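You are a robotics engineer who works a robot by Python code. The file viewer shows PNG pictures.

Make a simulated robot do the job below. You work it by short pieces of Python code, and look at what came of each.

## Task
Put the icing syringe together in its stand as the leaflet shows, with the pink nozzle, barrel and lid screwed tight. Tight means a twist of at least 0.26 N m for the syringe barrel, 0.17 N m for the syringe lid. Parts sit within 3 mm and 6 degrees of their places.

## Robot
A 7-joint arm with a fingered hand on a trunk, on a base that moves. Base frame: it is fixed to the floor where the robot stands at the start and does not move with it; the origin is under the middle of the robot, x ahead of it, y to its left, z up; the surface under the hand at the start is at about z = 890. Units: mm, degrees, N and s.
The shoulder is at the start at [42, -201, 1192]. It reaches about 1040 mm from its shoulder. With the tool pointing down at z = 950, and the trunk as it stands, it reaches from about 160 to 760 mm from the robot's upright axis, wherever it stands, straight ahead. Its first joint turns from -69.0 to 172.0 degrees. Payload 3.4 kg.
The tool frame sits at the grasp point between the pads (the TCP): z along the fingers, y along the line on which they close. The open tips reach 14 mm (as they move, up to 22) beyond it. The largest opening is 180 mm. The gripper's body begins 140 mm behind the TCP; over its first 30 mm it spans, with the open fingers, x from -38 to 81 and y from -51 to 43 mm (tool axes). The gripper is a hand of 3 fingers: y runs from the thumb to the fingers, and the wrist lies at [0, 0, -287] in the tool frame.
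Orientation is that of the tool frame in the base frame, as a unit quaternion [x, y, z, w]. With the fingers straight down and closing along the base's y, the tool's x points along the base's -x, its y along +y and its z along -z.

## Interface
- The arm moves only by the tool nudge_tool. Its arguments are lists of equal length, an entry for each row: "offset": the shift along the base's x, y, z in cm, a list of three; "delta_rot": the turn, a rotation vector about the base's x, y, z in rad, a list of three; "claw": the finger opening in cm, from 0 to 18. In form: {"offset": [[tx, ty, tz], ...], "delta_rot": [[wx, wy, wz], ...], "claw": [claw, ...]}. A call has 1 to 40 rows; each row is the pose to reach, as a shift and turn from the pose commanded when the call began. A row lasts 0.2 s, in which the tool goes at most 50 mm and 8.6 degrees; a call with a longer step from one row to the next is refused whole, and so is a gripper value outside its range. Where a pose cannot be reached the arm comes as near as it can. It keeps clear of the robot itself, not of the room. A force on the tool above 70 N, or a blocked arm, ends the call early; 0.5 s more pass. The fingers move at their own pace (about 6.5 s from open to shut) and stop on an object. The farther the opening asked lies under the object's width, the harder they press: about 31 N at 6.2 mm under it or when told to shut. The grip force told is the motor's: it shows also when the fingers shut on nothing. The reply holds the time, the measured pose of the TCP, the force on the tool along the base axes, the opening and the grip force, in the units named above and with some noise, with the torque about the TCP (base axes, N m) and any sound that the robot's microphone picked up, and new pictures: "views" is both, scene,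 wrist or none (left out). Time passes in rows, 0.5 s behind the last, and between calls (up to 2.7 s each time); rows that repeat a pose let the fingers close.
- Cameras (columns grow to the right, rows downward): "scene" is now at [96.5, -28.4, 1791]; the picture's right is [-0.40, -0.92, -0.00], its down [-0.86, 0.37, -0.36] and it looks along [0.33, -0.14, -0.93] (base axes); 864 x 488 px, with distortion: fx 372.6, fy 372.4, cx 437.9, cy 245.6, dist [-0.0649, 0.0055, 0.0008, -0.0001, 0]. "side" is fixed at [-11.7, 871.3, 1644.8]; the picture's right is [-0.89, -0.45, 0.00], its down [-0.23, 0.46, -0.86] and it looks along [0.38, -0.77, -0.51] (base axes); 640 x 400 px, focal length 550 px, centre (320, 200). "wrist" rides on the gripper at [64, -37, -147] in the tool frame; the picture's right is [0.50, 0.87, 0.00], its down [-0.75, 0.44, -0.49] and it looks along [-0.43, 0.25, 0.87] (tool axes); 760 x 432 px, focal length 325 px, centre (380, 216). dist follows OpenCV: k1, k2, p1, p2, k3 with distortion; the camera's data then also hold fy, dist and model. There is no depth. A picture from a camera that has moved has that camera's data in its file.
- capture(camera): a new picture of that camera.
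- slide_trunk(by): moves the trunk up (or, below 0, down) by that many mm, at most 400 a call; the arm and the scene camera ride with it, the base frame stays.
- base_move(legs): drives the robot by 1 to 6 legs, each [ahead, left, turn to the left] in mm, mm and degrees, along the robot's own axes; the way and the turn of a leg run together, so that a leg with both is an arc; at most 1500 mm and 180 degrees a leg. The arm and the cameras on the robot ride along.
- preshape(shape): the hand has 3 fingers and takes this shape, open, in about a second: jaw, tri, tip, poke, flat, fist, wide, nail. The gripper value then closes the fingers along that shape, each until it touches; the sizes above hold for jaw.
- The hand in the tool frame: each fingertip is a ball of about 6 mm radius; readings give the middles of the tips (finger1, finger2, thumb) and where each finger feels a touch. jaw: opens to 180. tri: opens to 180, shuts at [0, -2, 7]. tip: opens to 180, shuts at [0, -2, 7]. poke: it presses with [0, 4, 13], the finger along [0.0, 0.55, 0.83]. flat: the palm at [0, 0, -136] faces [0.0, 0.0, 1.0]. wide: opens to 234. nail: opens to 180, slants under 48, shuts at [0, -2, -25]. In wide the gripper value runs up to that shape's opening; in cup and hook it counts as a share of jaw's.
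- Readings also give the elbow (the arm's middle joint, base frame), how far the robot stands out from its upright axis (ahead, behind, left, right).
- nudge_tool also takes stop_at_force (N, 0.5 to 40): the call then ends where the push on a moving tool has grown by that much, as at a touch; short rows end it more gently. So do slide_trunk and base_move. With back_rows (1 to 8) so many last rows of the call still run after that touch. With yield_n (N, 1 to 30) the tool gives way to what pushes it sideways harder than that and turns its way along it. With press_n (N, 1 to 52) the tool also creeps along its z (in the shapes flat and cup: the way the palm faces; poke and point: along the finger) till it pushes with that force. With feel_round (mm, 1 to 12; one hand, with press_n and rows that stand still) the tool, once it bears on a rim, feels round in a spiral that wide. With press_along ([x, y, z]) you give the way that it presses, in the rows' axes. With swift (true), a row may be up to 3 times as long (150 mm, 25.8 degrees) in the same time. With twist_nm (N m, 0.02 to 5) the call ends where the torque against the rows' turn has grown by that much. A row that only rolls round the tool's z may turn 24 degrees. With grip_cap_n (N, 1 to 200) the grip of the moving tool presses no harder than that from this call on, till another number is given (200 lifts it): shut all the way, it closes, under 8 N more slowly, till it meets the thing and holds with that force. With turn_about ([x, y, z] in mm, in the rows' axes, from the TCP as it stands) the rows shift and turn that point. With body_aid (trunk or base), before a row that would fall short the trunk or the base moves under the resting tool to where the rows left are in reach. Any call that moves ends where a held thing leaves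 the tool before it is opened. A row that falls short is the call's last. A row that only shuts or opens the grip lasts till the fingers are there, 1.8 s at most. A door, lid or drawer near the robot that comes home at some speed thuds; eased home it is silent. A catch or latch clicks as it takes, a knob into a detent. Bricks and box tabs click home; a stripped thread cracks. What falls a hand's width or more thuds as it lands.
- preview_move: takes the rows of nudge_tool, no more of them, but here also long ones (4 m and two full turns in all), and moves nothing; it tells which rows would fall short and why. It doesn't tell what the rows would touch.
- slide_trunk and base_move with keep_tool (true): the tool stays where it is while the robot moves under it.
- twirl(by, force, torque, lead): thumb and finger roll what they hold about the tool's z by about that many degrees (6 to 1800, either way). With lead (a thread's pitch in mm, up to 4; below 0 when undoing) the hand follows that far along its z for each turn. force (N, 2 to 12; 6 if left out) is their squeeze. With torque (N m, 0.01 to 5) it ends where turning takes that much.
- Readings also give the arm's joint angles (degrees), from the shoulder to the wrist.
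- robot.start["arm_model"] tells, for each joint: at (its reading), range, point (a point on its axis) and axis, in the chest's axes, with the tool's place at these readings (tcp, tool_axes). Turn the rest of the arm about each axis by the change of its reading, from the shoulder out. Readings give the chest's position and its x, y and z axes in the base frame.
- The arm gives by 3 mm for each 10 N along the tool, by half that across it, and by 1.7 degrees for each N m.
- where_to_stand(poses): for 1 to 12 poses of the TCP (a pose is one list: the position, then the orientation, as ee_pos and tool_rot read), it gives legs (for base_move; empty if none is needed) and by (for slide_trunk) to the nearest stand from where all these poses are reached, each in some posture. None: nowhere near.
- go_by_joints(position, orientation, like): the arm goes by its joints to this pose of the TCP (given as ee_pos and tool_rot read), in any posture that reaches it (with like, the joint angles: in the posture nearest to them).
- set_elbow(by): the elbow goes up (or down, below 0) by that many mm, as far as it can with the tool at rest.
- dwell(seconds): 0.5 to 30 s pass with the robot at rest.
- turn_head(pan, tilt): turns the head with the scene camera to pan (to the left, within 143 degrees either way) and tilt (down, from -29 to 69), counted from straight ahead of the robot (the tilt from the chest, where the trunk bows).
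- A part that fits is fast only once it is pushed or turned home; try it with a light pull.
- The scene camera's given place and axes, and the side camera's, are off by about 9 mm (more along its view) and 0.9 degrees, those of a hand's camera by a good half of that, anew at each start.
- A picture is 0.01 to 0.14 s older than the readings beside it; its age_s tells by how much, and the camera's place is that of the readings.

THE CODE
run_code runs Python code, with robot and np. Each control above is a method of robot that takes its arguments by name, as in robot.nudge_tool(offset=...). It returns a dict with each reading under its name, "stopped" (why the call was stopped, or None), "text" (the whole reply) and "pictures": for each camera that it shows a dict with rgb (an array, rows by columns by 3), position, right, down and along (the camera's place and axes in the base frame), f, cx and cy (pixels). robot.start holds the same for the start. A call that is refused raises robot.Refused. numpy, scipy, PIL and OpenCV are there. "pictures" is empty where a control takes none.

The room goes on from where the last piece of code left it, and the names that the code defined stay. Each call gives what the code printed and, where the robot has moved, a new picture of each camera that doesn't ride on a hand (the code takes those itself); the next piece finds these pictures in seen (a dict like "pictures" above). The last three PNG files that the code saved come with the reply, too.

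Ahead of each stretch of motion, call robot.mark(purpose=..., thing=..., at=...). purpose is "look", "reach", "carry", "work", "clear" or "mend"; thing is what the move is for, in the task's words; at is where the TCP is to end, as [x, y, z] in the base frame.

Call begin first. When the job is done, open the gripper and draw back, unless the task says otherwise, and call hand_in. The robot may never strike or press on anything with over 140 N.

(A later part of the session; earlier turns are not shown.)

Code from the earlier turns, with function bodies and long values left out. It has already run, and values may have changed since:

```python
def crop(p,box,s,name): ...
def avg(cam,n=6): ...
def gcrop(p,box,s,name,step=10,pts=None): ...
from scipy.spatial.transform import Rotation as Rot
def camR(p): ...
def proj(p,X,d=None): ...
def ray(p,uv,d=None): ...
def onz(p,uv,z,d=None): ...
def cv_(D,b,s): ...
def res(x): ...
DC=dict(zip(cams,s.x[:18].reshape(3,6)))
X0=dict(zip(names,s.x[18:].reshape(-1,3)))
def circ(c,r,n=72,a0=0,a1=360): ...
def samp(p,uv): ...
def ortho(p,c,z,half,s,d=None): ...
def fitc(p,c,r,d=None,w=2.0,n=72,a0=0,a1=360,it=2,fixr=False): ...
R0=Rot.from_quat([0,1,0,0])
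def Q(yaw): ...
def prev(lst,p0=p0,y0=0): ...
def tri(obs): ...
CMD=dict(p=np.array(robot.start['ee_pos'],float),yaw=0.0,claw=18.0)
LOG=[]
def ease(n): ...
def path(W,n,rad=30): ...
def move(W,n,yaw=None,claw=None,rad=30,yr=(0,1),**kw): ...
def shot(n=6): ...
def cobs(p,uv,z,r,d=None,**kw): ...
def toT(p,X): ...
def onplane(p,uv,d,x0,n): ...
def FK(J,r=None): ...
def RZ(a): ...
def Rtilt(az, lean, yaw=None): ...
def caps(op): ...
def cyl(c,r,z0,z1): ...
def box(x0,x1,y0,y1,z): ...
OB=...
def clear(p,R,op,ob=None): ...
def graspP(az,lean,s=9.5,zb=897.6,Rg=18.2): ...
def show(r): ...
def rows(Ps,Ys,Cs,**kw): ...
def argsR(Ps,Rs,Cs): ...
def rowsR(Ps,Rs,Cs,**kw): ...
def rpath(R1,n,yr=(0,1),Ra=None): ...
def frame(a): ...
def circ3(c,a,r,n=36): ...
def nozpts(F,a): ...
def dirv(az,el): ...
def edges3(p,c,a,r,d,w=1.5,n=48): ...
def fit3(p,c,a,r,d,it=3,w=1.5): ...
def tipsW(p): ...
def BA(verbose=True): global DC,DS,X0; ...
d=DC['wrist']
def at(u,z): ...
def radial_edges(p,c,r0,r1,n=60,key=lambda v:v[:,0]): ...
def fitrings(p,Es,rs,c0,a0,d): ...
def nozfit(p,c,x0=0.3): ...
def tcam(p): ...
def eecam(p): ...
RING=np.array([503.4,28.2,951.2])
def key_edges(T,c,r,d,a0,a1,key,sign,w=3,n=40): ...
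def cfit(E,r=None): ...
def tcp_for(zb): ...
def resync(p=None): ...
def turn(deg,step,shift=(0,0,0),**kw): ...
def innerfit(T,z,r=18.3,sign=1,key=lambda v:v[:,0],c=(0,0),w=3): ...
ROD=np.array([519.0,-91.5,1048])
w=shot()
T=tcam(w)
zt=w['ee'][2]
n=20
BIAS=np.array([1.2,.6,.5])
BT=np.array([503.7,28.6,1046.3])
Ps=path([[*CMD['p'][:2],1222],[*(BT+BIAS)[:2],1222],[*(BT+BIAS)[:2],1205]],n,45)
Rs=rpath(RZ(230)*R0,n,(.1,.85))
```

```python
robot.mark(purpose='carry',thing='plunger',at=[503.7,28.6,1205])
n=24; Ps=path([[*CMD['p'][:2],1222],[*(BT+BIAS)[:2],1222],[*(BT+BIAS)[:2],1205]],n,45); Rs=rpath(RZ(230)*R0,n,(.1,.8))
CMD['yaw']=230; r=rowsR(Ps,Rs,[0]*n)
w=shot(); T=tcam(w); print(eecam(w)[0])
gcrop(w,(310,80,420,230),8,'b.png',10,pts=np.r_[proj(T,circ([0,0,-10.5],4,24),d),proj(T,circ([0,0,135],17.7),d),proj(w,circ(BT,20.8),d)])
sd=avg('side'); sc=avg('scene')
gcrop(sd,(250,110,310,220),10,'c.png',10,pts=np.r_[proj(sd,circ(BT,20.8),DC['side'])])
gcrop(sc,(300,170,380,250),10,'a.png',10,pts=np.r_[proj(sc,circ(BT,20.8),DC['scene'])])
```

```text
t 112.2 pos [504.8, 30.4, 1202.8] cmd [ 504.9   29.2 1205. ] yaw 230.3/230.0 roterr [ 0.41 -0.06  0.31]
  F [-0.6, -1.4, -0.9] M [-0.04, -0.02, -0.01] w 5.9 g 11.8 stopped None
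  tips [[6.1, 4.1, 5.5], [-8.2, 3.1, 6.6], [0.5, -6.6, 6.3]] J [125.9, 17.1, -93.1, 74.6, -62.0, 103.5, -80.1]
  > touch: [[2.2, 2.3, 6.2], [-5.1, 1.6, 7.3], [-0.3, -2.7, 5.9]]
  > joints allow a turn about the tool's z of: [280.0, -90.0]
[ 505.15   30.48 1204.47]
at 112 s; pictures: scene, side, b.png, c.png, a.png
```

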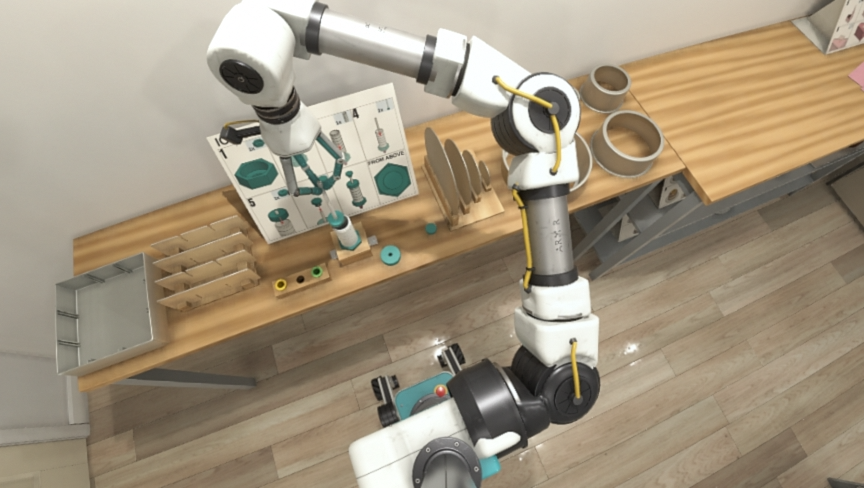

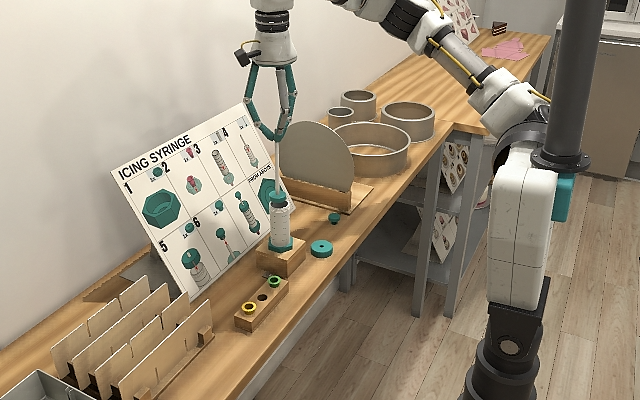

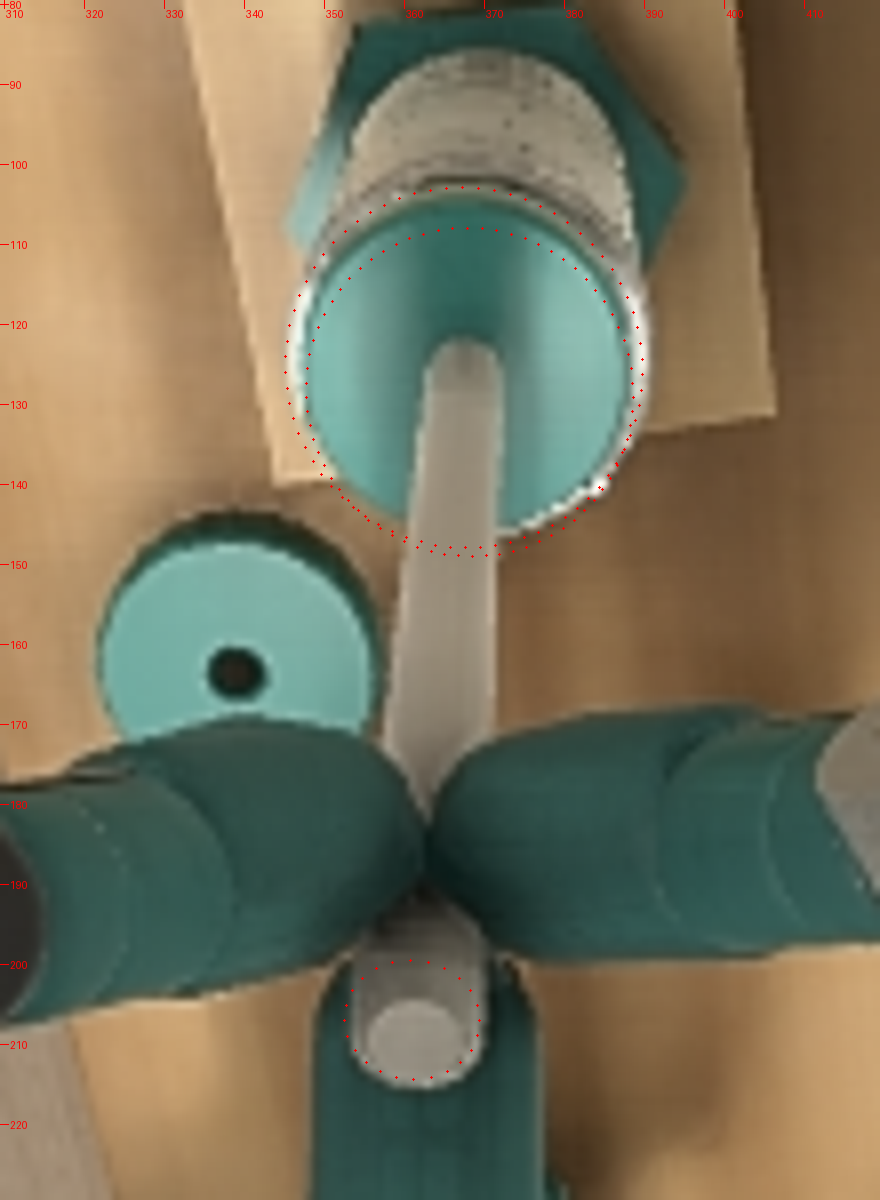

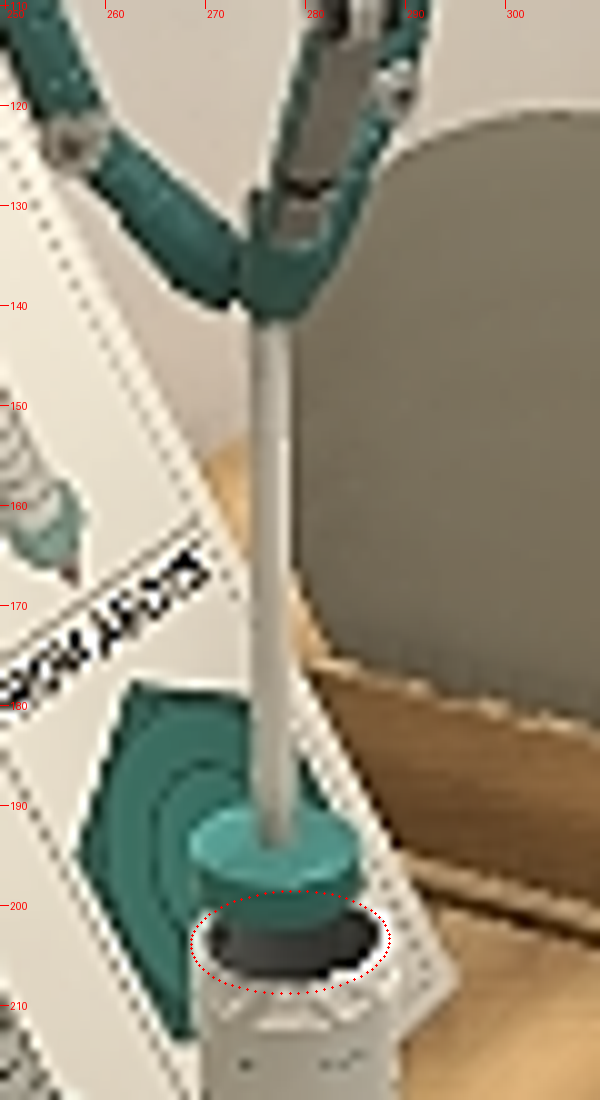

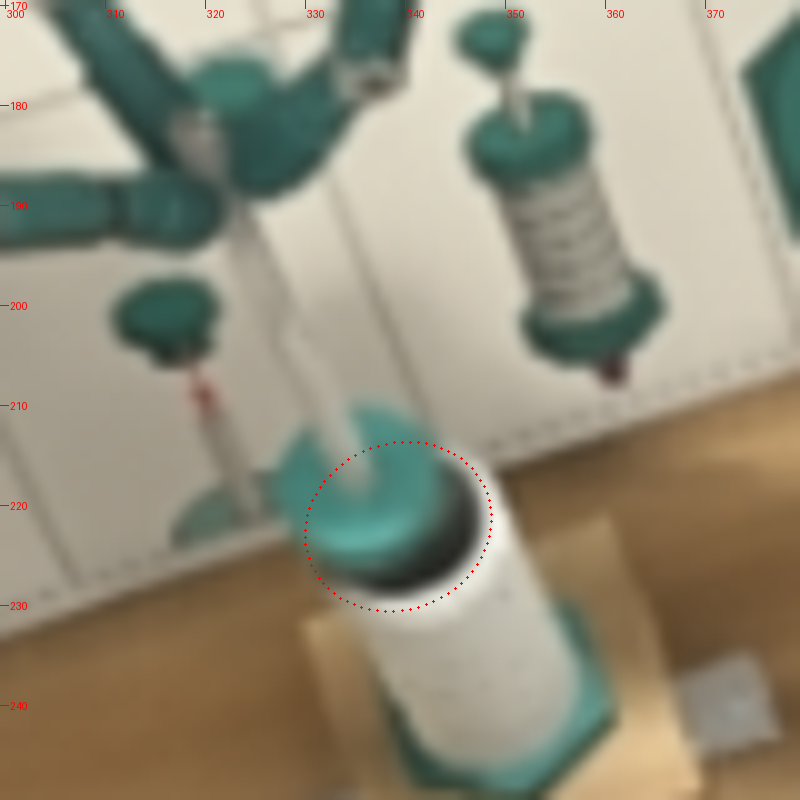

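```python
ee=(w['ee']+eecam(w)[0])/2; Rw=Rot.from_quat(w['q']); zb=ee[2]-BT[2]
pc=cfit(key_edges(T,[2,-1.5,135],17.7,d,-200,120,lambda v:v[:,0]-v[:,1],1,w=2.5,n=60)); print('piston',pc)
pc2=onz(T,(367.6,125.6),135,d)[0]; bc=onz(T,(368.2,124.6),zb,d)[0]; print(pc2,bc)
E=key_edges(T,bc,20.8,d,40,135,lambda v:v[:,2],-1,w=1.5,n=20); E2=key_edges(T,bc,20.8,d,-130,-100,lambda v:v[:,2],-1,w=1.5,n=8); print('rim',cfit(np.r_[E,E2]))
top=onz(T,(361.2,209.2),-10.5,d)[0]; print('rod top',top)
aT=np.r_[pc[:2],135]-top; aT/=np.linalg.norm(aT); print('tilt',np.degrees(aT[:2]),'world',np.degrees(Rw.apply(aT)[:2]))
pb=top+aT*157; print('piston bottom world',ee+Rw.apply(pb),'barrel world',ee+Rw.apply(bc))
print('side/scene: piston',tri([(sd,(277.0,193.9),DC['side']),(sc,(335.0,217.5),DC['scene'])]),'barrel',tri([(sd,(278.9,203.2),DC['side']),(sc,(340.2,222.2),DC['scene'])]))
```

```text
piston [ 2.05 -1.69 17.94]
[  2.41  -1.97 135.  ] [ -1.53   0.22 157.34]
rim [-1.86  0.3  20.99]
rod top [ -0.96   0.62 -10.5 ]
tilt [ 1.19 -0.91] world [0.12 1.9 ]
piston bottom world [ 505.16   34.44 1057.21] barrel world [ 504.34   30.25 1046.29]
side/scene: piston [ 504.29   32.14 1071.64] barrel [ 503.24   27.   1046.38]
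at 112 s; pictures: none, as the robot has not moved
```

```python
aW=Rw.apply(aT); dR=Rot.from_rotvec(np.cross(aW,[0,0,-1])); Rc=dR*CMD['R']
tgt=Rw.apply([-1.7,.25,zb])+[0,0,3.0]; sh=tgt-(dR*Rw).apply(pb); print(sh)
robot.mark(purpose='carry',thing='plunger',at=[503.7,28.6,1196])
n=5; r=rowsR(path([CMD['p']+sh],n),rpath(Rc,n,(0,.8)),[0]*n,stop_at_force=4)
w=shot(); T=tcam(w); ee=(w['ee']+eecam(w)[0])/2; Rw=Rot.from_quat(w['q']); zb=ee[2]-BT[2]; print(ee)
pc=cfit(key_edges(T,[2,-1.5,135],17.7,d,-200,120,lambda v:v[:,0]-v[:,1],1,w=2.5,n=60)); print('piston',pc)
gcrop(w,(330,80,410,160),12,'b.png',10,pts=np.r_[proj(T,circ([pc[0]*1.1,pc[1]*1.1,zb],20.9),d)])
sd=avg('side'); sc=avg('scene')
gcrop(sd,(260,180,300,220),20,'c.png',10)
gcrop(sc,(320,200,360,240),20,'a.png',10)
```

```text
[-0.6   0.51 -7.87]
t 113.6 pos [504.2, 29.7, 1196.2] cmd [ 504.3    29.71 1197.13] yaw 230.3/230.0 roterr [ 0.36 -0.07  0.31]
  F [-0.5, -0.2, -0.7] M [0.0, -0.04, -0.03] w 6.0 g 11.9 stopped None
  tips [[6.1, 4.1, 5.5], [-7.3, 4.7, 6.8], [0.5, -6.6, 6.3]] J [125.7, 16.2, -93.8, 74.6, -62.6, 104.1, -79.9]
  > touch: [[2.0, 2.2, 6.0], [-3.9, 2.5, 7.4], [0.6, -3.0, 6.2]]
  > joints allow a turn about the tool's z of: [280.0, -90.0]
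[ 503.94   29.88 1195.92]
piston [ 2.04 -2.06 17.93]
at 114 s; pictures: scene, side, b.png, c.png, a.png
```

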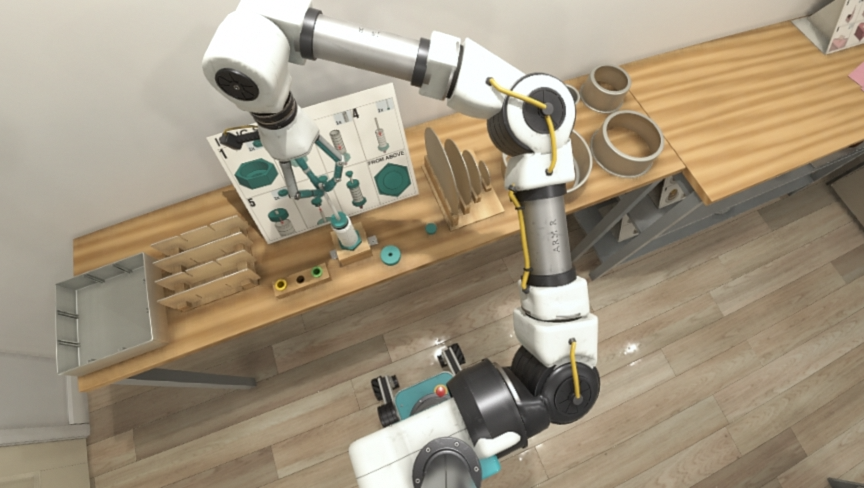

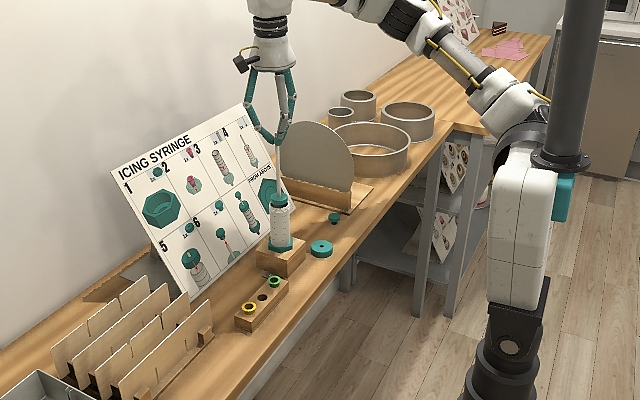

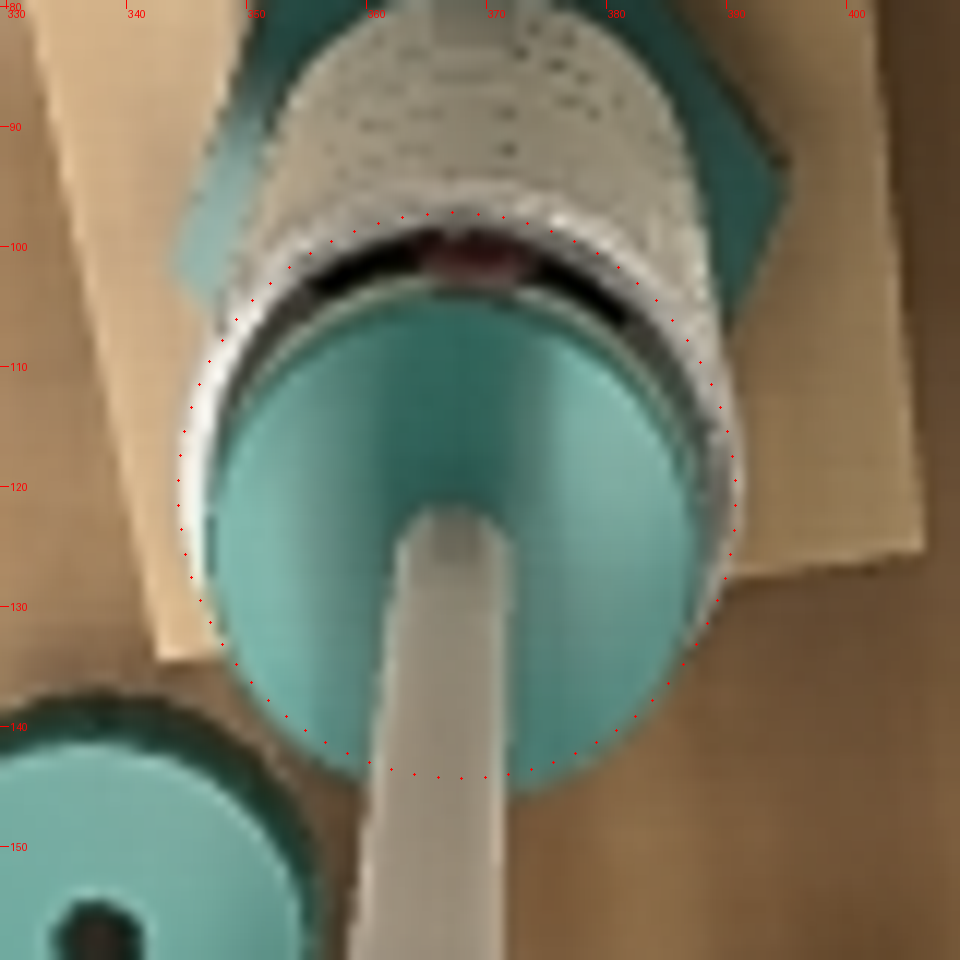

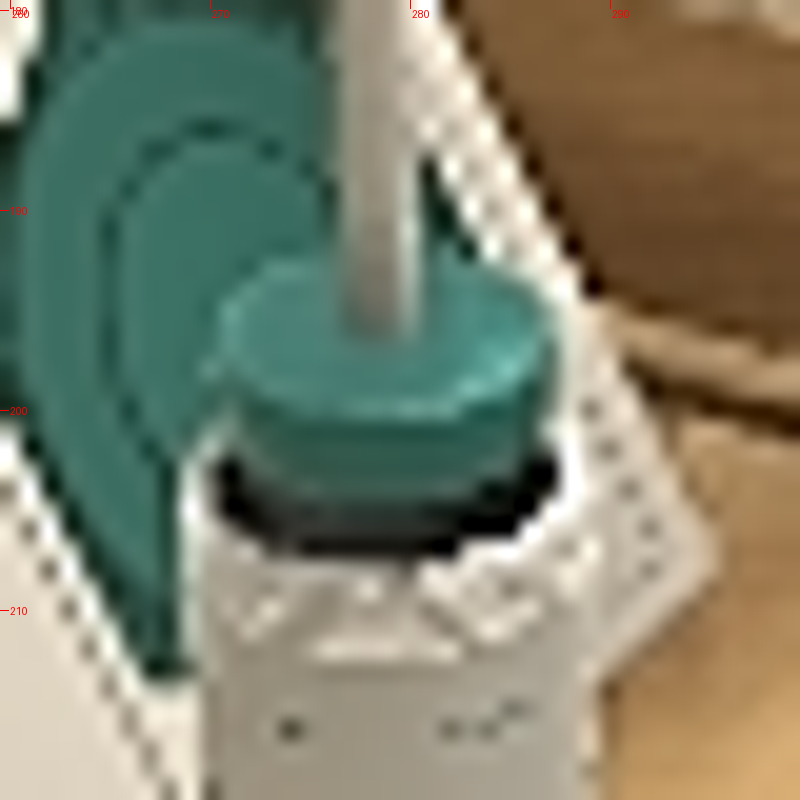

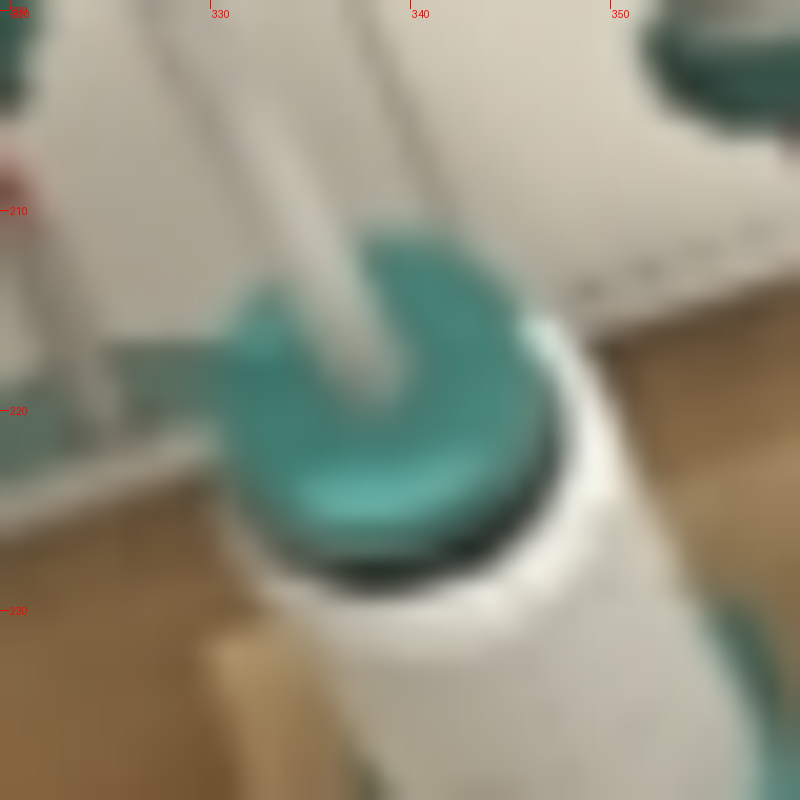

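```python
robot.mark(purpose='carry',thing='plunger',at=[503.7,28.6,1084])
p=CMD['p']+[.4,.4,0]; n=26
Ps=[p+[-.4*k/n,-1.0*k/n,-z] for k,z in enumerate(np.r_[1.5,4.5,8,np.linspace(12,117,n-3)])]
r=rows(Ps,[230]*n,[0]*n,stop_at_force=6)
w=shot(); T=tcam(w); print(eecam(w)[0])
gcrop(w,(300,90,430,240),7,'b.png',10,pts=np.r_[proj(T,circ([0,0,-10.5],4,24),d)])
sd=avg('side'); gcrop(sd,(250,150,310,260),9,'c.png',10)
```

```text
t 119.7 pos [503.5, 28.7, 1081.7] cmd [ 504.32   29.15 1080.13] yaw 230.3/230.0 roterr [ 0.36 -0.07  0.31]
  F [0.0, -0.2, 0.9] M [0.01, 0.0, 0.03] w 6.4 g 12.3 stopped stopped in row 26: the force on the tool changed by as much as was asked; the commanded pose now lies on the row's line, as far along as the tool got
  tips [[6.1, 4.1, 5.5], [-8.4, 3.5, 7.5], [0.5, -6.6, 6.3]] J [117.9, 19.2, -97.1, 85.2, -68.5, 94.4, -75.2]
  > touch: [[2.0, 2.3, 5.8], [-3.8, 1.9, 6.8], [0.2, -2.9, 6.4]]
  > joints allow a turn about the tool's z of: [270.0, -100.0]
  > stopped in row 26: the force on the tool changed by as much as was asked; the commanded pose now lies on the row's line, as far along as the tool got
[ 504.05   29.22 1082.56]
at 120 s; pictures: scene, side, b.png, c.png
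```

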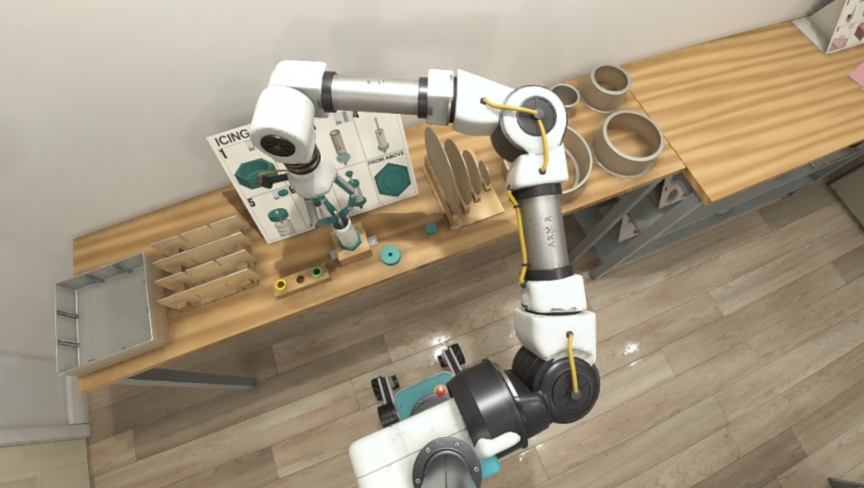

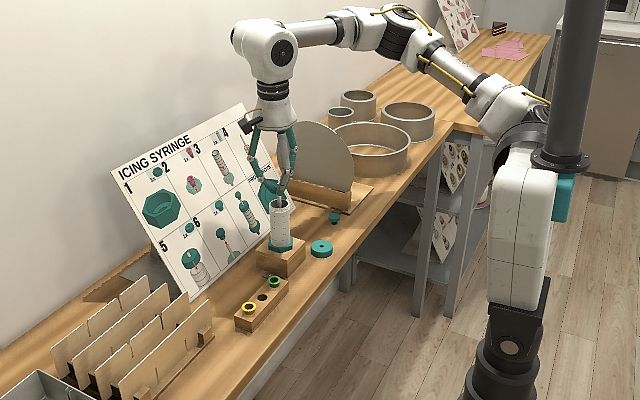

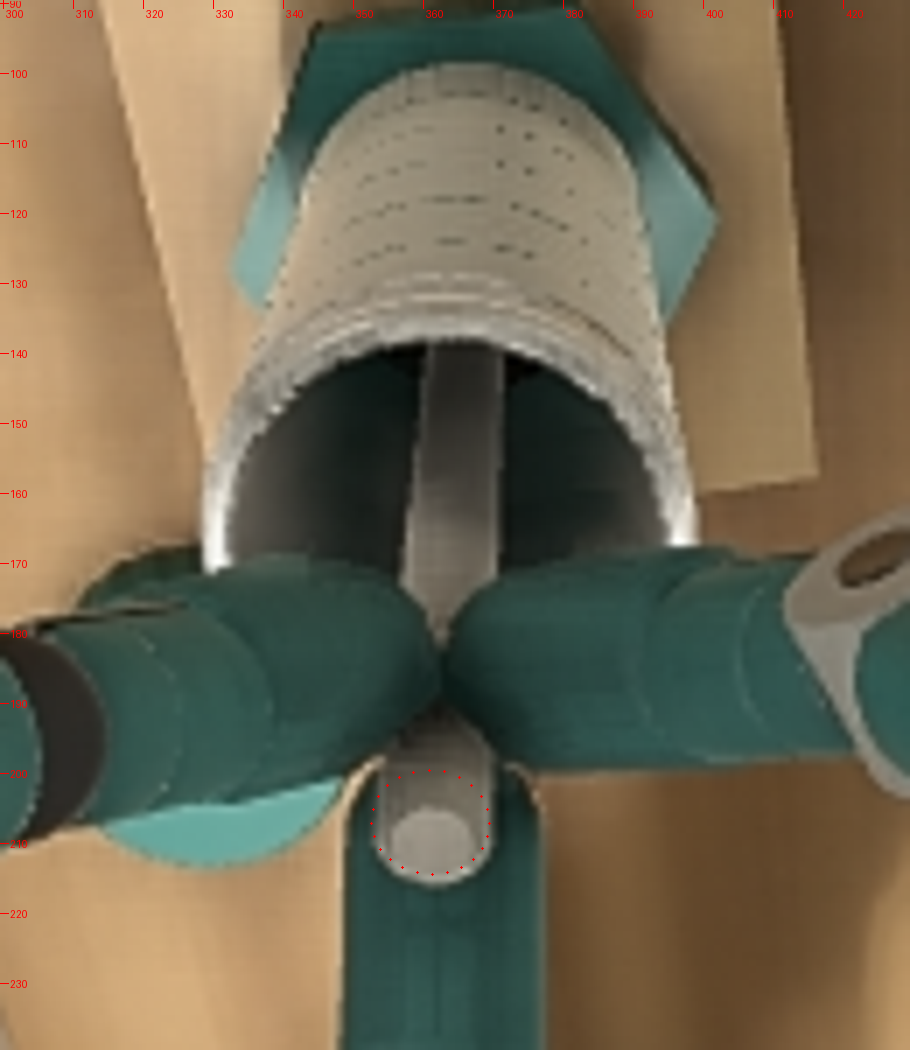

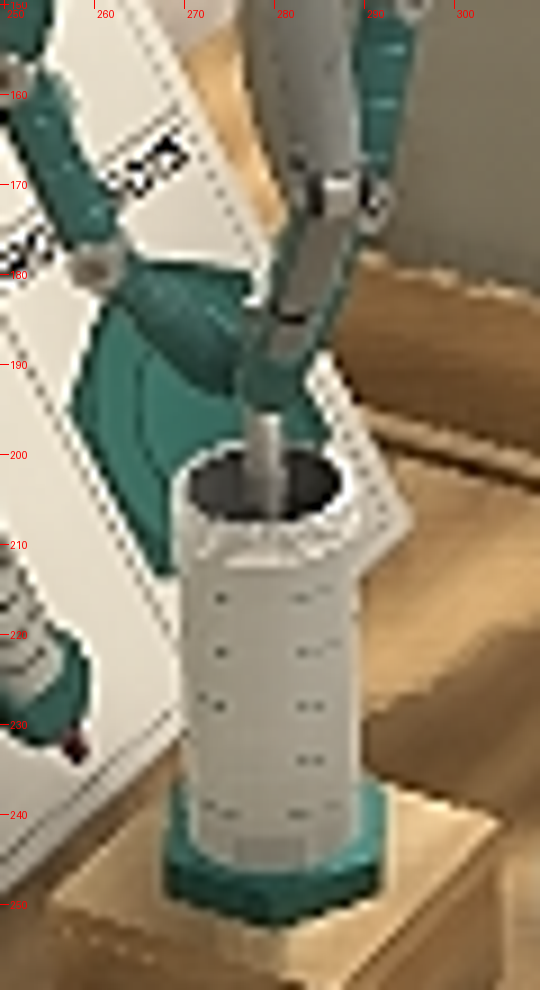

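```python
resync([503.8,29,1082]); CMD['R']=Rot.from_quat(LOG[-1]['tool_rot'])
OB['barrel']=cyl(BT,21.6,950,1046.5); OB['rod']=cyl(BT,4,1046,1094)
LID=np.array([442.6,-53.0,905.7])
for y in (300,310,318,326): print(y,clear(np.array([*LID[:2],905]),RZ(y)*R0,70)[:3])
robot.mark(purpose='clear',thing='plunger',at=[503.8,29,1125])
r=rows([CMD['p']]*2,[230]*2,[2.6]*2)
n=24; Ps=path([CMD['p']+[0,0,58],[LID[0]-8,LID[1]-10,1125],[*LID[:2],1000],[*LID[:2],940]],n,28); Rs=rpath(RZ(318)*R0,n,(0.05,.6))
cl=[clear(p,R,min(70,26+5*k))[0] for k,(p,R) in enumerate(zip(Ps,Rs))]; print(cl)
pv=robot.preview_move(**argsR(Ps,Rs,[7]*n))['text']; print(pv)
if pv.startswith('every') and min(cl[2:])[0]>10:
    robot.mark(purpose='reach',thing='syringe lid',at=[442.6,-53,905.5])
    CMD['yaw']=318; r=rowsR(Ps,Rs,[7.0]*n)
    w=shot(); T=tcam(w); print(eecam(w)[0]); print(fitc(w,LID,24,d,w=1.5,it=3),fitc(w,LID,5.4,d,w=1,it=3))
    gcrop(w,(280,100,460,250),6,'b.png',10,pts=np.r_[proj(w,circ(LID,24.2),d),proj(w,circ(LID-[0,0,16],25),d)])
    sd=avg('side'); gcrop(sd,(250,150,360,270),9,'c.png',10)
```

```text
300 [(8.2, 'lid', 'f2d'), (10.0, 'stand', 'f1d'), (24.0, 'ring', 'f1d')]
310 [(8.4, 'lid', 'f2d'), (20.0, 'stand', 'f1d'), (34.5, 'barrel', 'body')]
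318 [(8.1, 'lid', 'f2d'), (27.6, 'stand', 'f1d'), (34.5, 'barrel', 'body')]
326 [(8.2, 'lid', 'f2d'), (34.5, 'barrel', 'body'), (34.8, 'stand', 'f1d')]
t 121.1 pos [503.1, 28.8, 1081.8] cmd [ 503.8   29.  1082. ] yaw 230.3/230.0 roterr [0. 0. 0.]
  F [-0.4, -0.7, 0.0] M [0.01, -0.02, 0.02] w 27.5 g 0.1 stopped None
  tips [[15.1, 9.2, 6.9], [-16.6, 10.9, 7.0], [-0.2, -19.4, 6.9]] J [117.9, 19.3, -97.1, 85.4, -68.5, 94.3, -75.1]
  > mean force: [-0.15, 0.3, 0.9]
  > joints allow a turn about the tool's z of: [270.0, -100.0]
[(7.7, 'rod', 'f2d'), (9.8, 'rod', 'f2d'), (12.3, 'rod', 'f2d'), (15.2, 'rod', 'f2d'), (22.0, 'rod', 'thd'), (29.2, 'rod', 'f1d'), (29.4, 'rod', 'f1d'), (26.5, 'rod', 'f1d'), (30.3, 'rod', 'f1d'), (44.1, 'rod', 'f1d'), (63.5, 'rod', 'f1d'), (74.9, 'rod', 'f1d'), (67.8, 'barrel', 'f1d'), (62.2, 'barrel', 'f1d'), (58.9, 'barrel', 'f1d'), (55.6, 'barrel', 'f1d'), (53.1, 'barrel', 'f1d'), (44.6, 'stand', 'f1d'), (34.1, 'stand', 'f1d'), (27.6, 'stand', 'f1d'), (24.9, 'stand', 'f1d'), (24.8, 'stand', 'f1d'), (23.2, 'lid', 'f2d'), (22.0, 'lid', 'f2d')]
every row is in reach
fingertips at the last pose, as now bent (base frame): [[437.0, -36.0, 934.0], [461.0, -57.0, 934.0], [430.0, -68.0, 934.0]]
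t 126.4 pos [442.5, -55.2, 941.7] cmd [442.6 -53.  940. ] yaw 317.9/318.0 roterr [ 0.32 -0.12 -0.09]
  F [-0.3, 0.0, 0.5] M [-0.01, -0.01, 0.01] w 69.8 g 0.0 stopped None
  tips [[34.6, 20.4, 7.6], [-35.9, 20.3, 7.2], [0.0, -40.5, 7.0]] J [100.6, 36.2, -92.3, 109.7, -84.8, 89.5, -154.5]
  > joints allow a turn about the tool's z of: [330.0, -10.0]
[442.13 -54.04 942.38]
(array([442.7 , -51.23, 905.7 ]), np.float64(25.47748115073348), np.float64(0.3468198534511586)) (array([442.9, -51.5, 905.7]), np.float64(4.573731693545055), np.float64(0.0985366965641985))
at 126 s; pictures: scene, side, b.png, c.png
```

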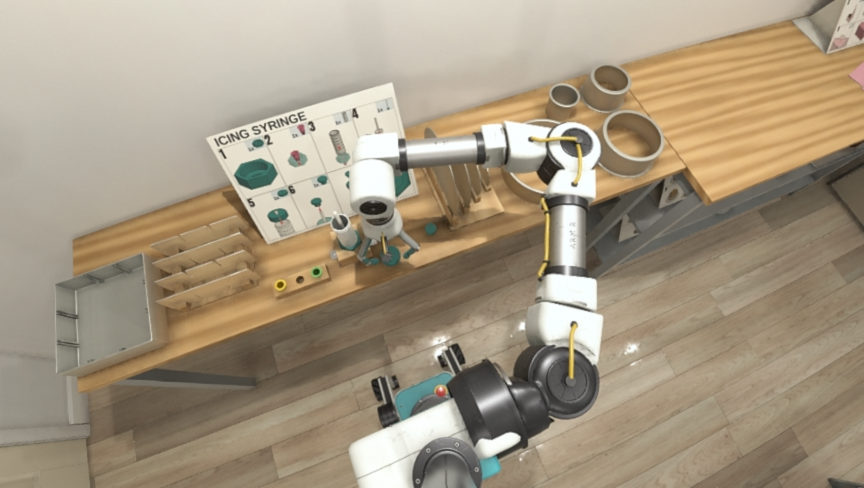

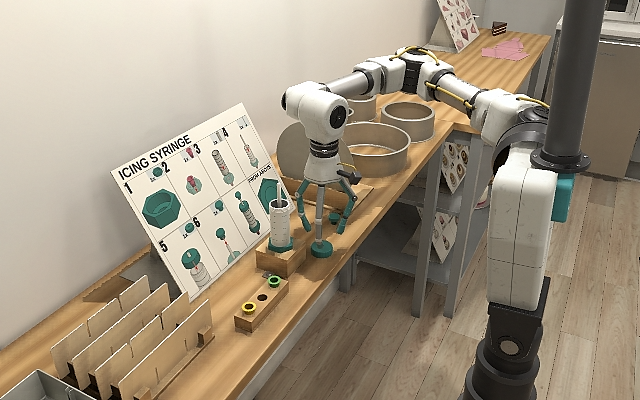

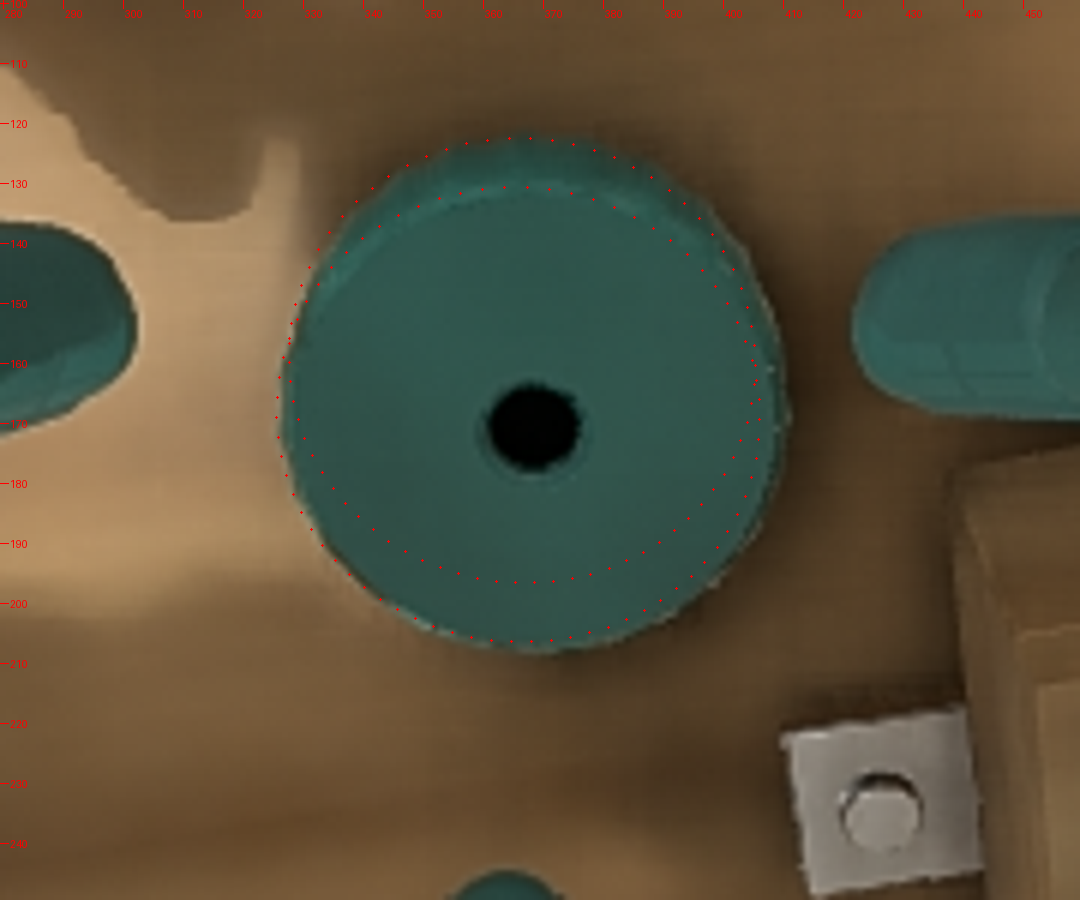

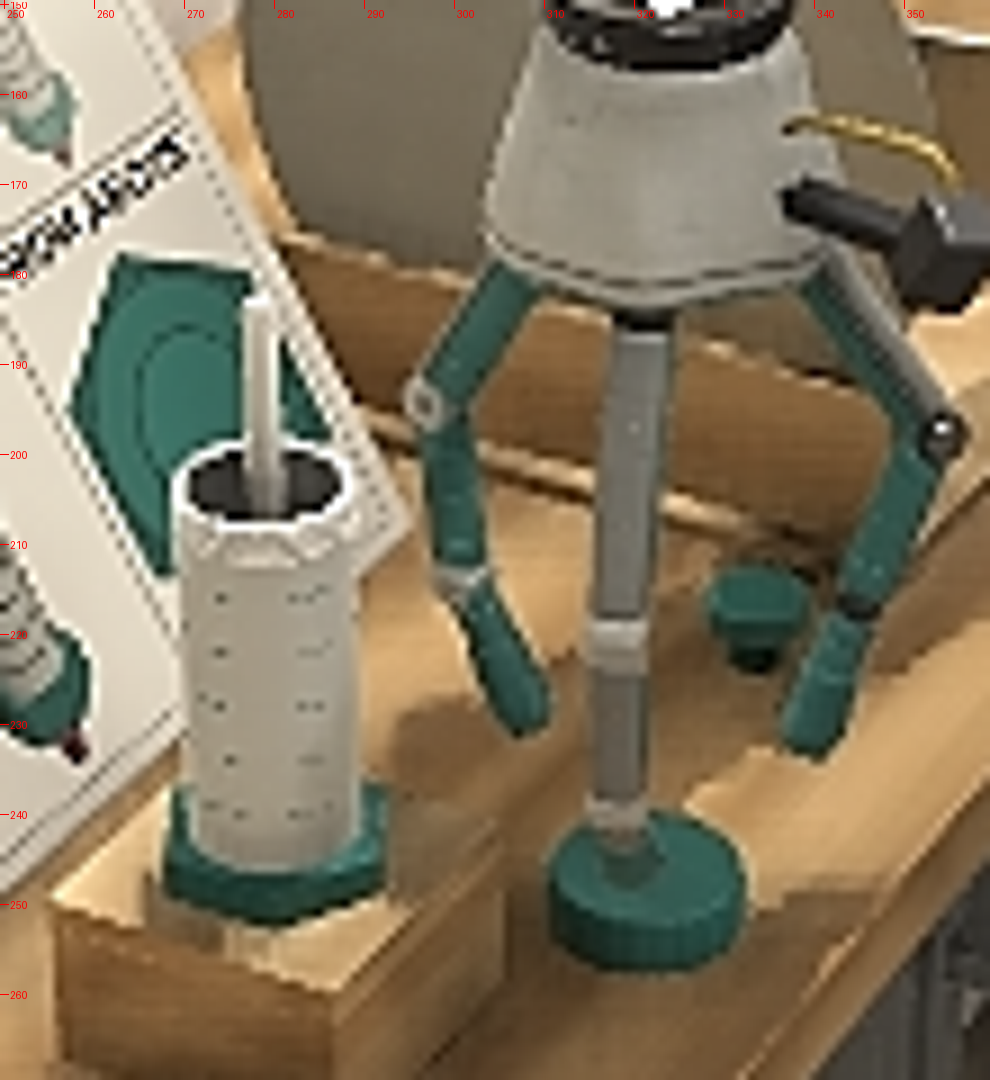

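```python
SDrod=sd; SCrod=avg('scene')
robot.mark(purpose='reach',thing='syringe lid',at=[442.8,-52,905.5])
n=7; p=CMD['p']+[.7,2.4,0]; CMD['R']=Rot.from_rotvec(np.radians([.25,-.1,0]))*CMD['R']
r=rowsR(path([p-[0,0,12],[p[0],p[1],903.8]],n,6),rpath(RZ(318)*R0,n,(0,.5)),[7.0]*n,stop_at_force=8)
w=shot(); T=tcam(w); ee=(w['ee']+eecam(w)[0])/2; print(ee)
hc=innerfit(T,ee[2]-LID[2]+.5,4.6,key=lambda v:v[:,1],w=3); print('hole',hc)
gcrop(w,(280,120,460,270),6,'b.png',10,pts=np.r_[proj(T,circ([0,0,ee[2]-LID[2]],24.2),d)])
```

```text
t 128.4 pos [444.7, -49.3, 905.8] cmd [443.3 -50.6 903.8] yaw 317.9/318.0 roterr [-0.11  0.04 -0.09]
  F [0.0, 0.3, 0.4] M [-0.03, 0.0, 0.02] w 69.8 g 0.1 stopped None
  tips [[34.6, 20.4, 7.6], [-35.9, 20.3, 7.2], [0.0, -40.5, 7.0]] J [97.5, 34.9, -94.1, 109.0, -88.2, 87.4, -154.0]
  > joints allow a turn about the tool's z of: [330.0, -10.0]
[444.76 -49.21 906.08]
hole [-1.94 -2.18  4.47]
at 128 s; pictures: scene, side, b.png
```

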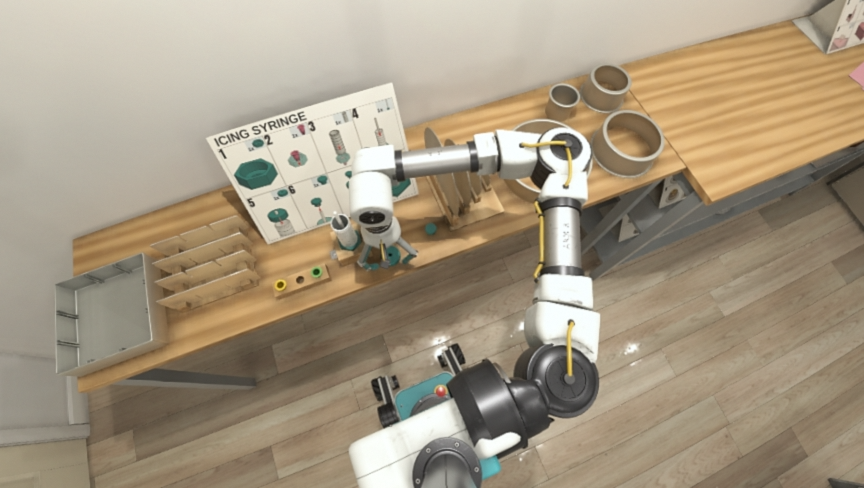

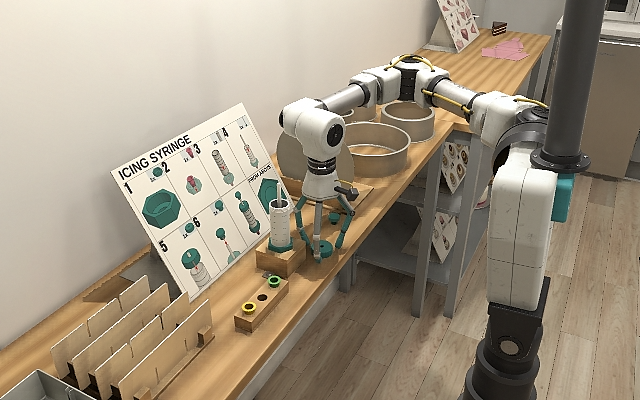

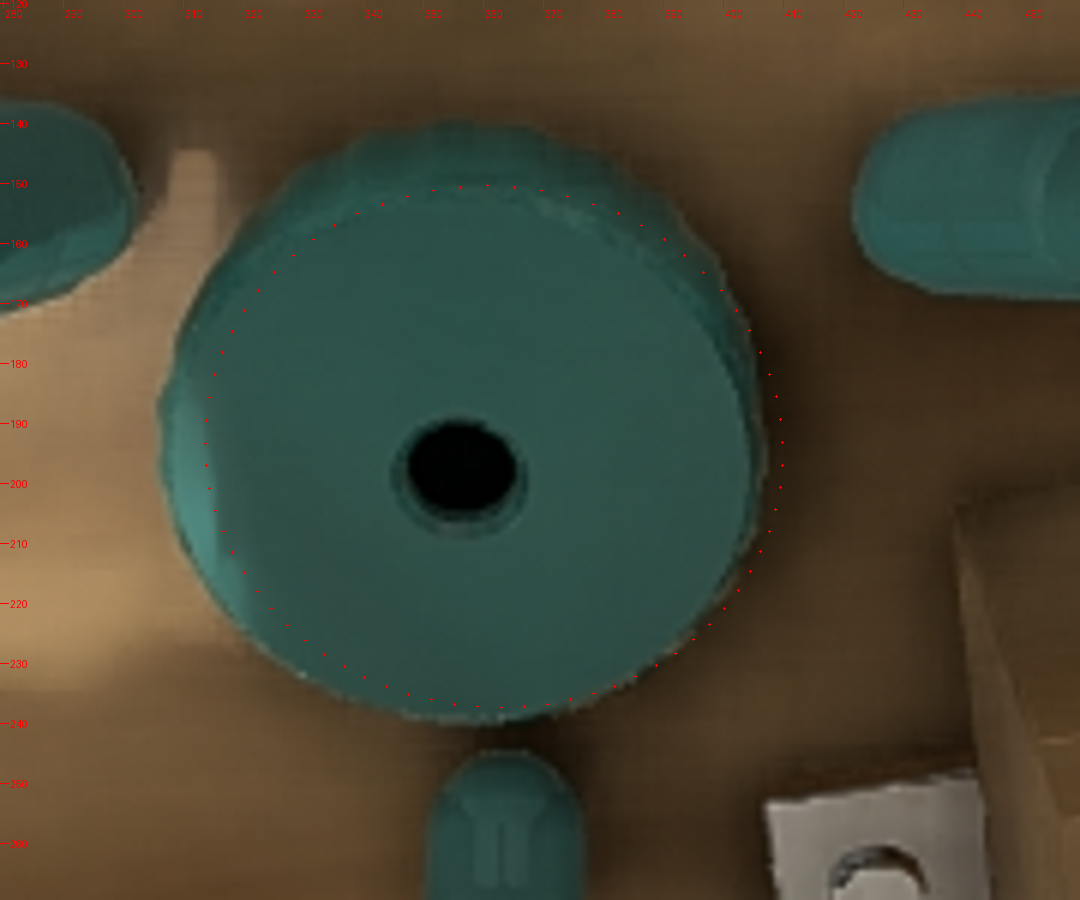

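```python
robot.mark(purpose='reach',thing='syringe lid',at=[443.5,-52,906])
p=CMD['p']+[-.8,-2.5,0]
r=rows([p]*5,[318]*5,[6.6,5.6,0,0,0],grip_cap_n=20)
w=shot(); T=tcam(w); ee=(w['ee']+eecam(w)[0])/2; print(ee)
hc=innerfit(T,0,4.6,key=lambda v:v[:,1],w=3); print('hole',hc)
gcrop(w,(280,120,460,270),6,'b.png',10,pts=np.r_[proj(T,circ([0,0,0],24.2),d)])
gcrop(SDrod,(265,175,295,212),22,'c.png',5)
gcrop(SCrod,(322,202,356,236),22,'a.png',5)
```

```text
t 130.3 pos [442.1, -52.9, 906.3] cmd [442.5 -53.1 903.8] yaw 317.9/318.0 roterr [-0.11  0.04 -0.09]
  F [0.8, -0.2, -0.4] M [0.02, 0.03, -0.02] w 45.9 g 19.9 stopped None
  tips [[24.8, 14.2, 7.0], [-23.8, 13.9, 6.7], [-0.1, -26.4, 5.3]] J [97.6, 35.5, -94.0, 109.5, -88.1, 87.5, -154.1]
  > mean force: [-0.06, 0.18, 0.23]
  > touch: [[22.1, 14.0, 7.3], [-21.2, 12.4, 6.4], [-0.3, -23.7, 5.1]]
  > joints allow a turn about the tool's z of: [330.0, -10.0]
[442.48 -51.98 906.21]
hole [1.35 1.19 4.62]
at 130 s; pictures: scene, side, b.png, c.png, a.png
```

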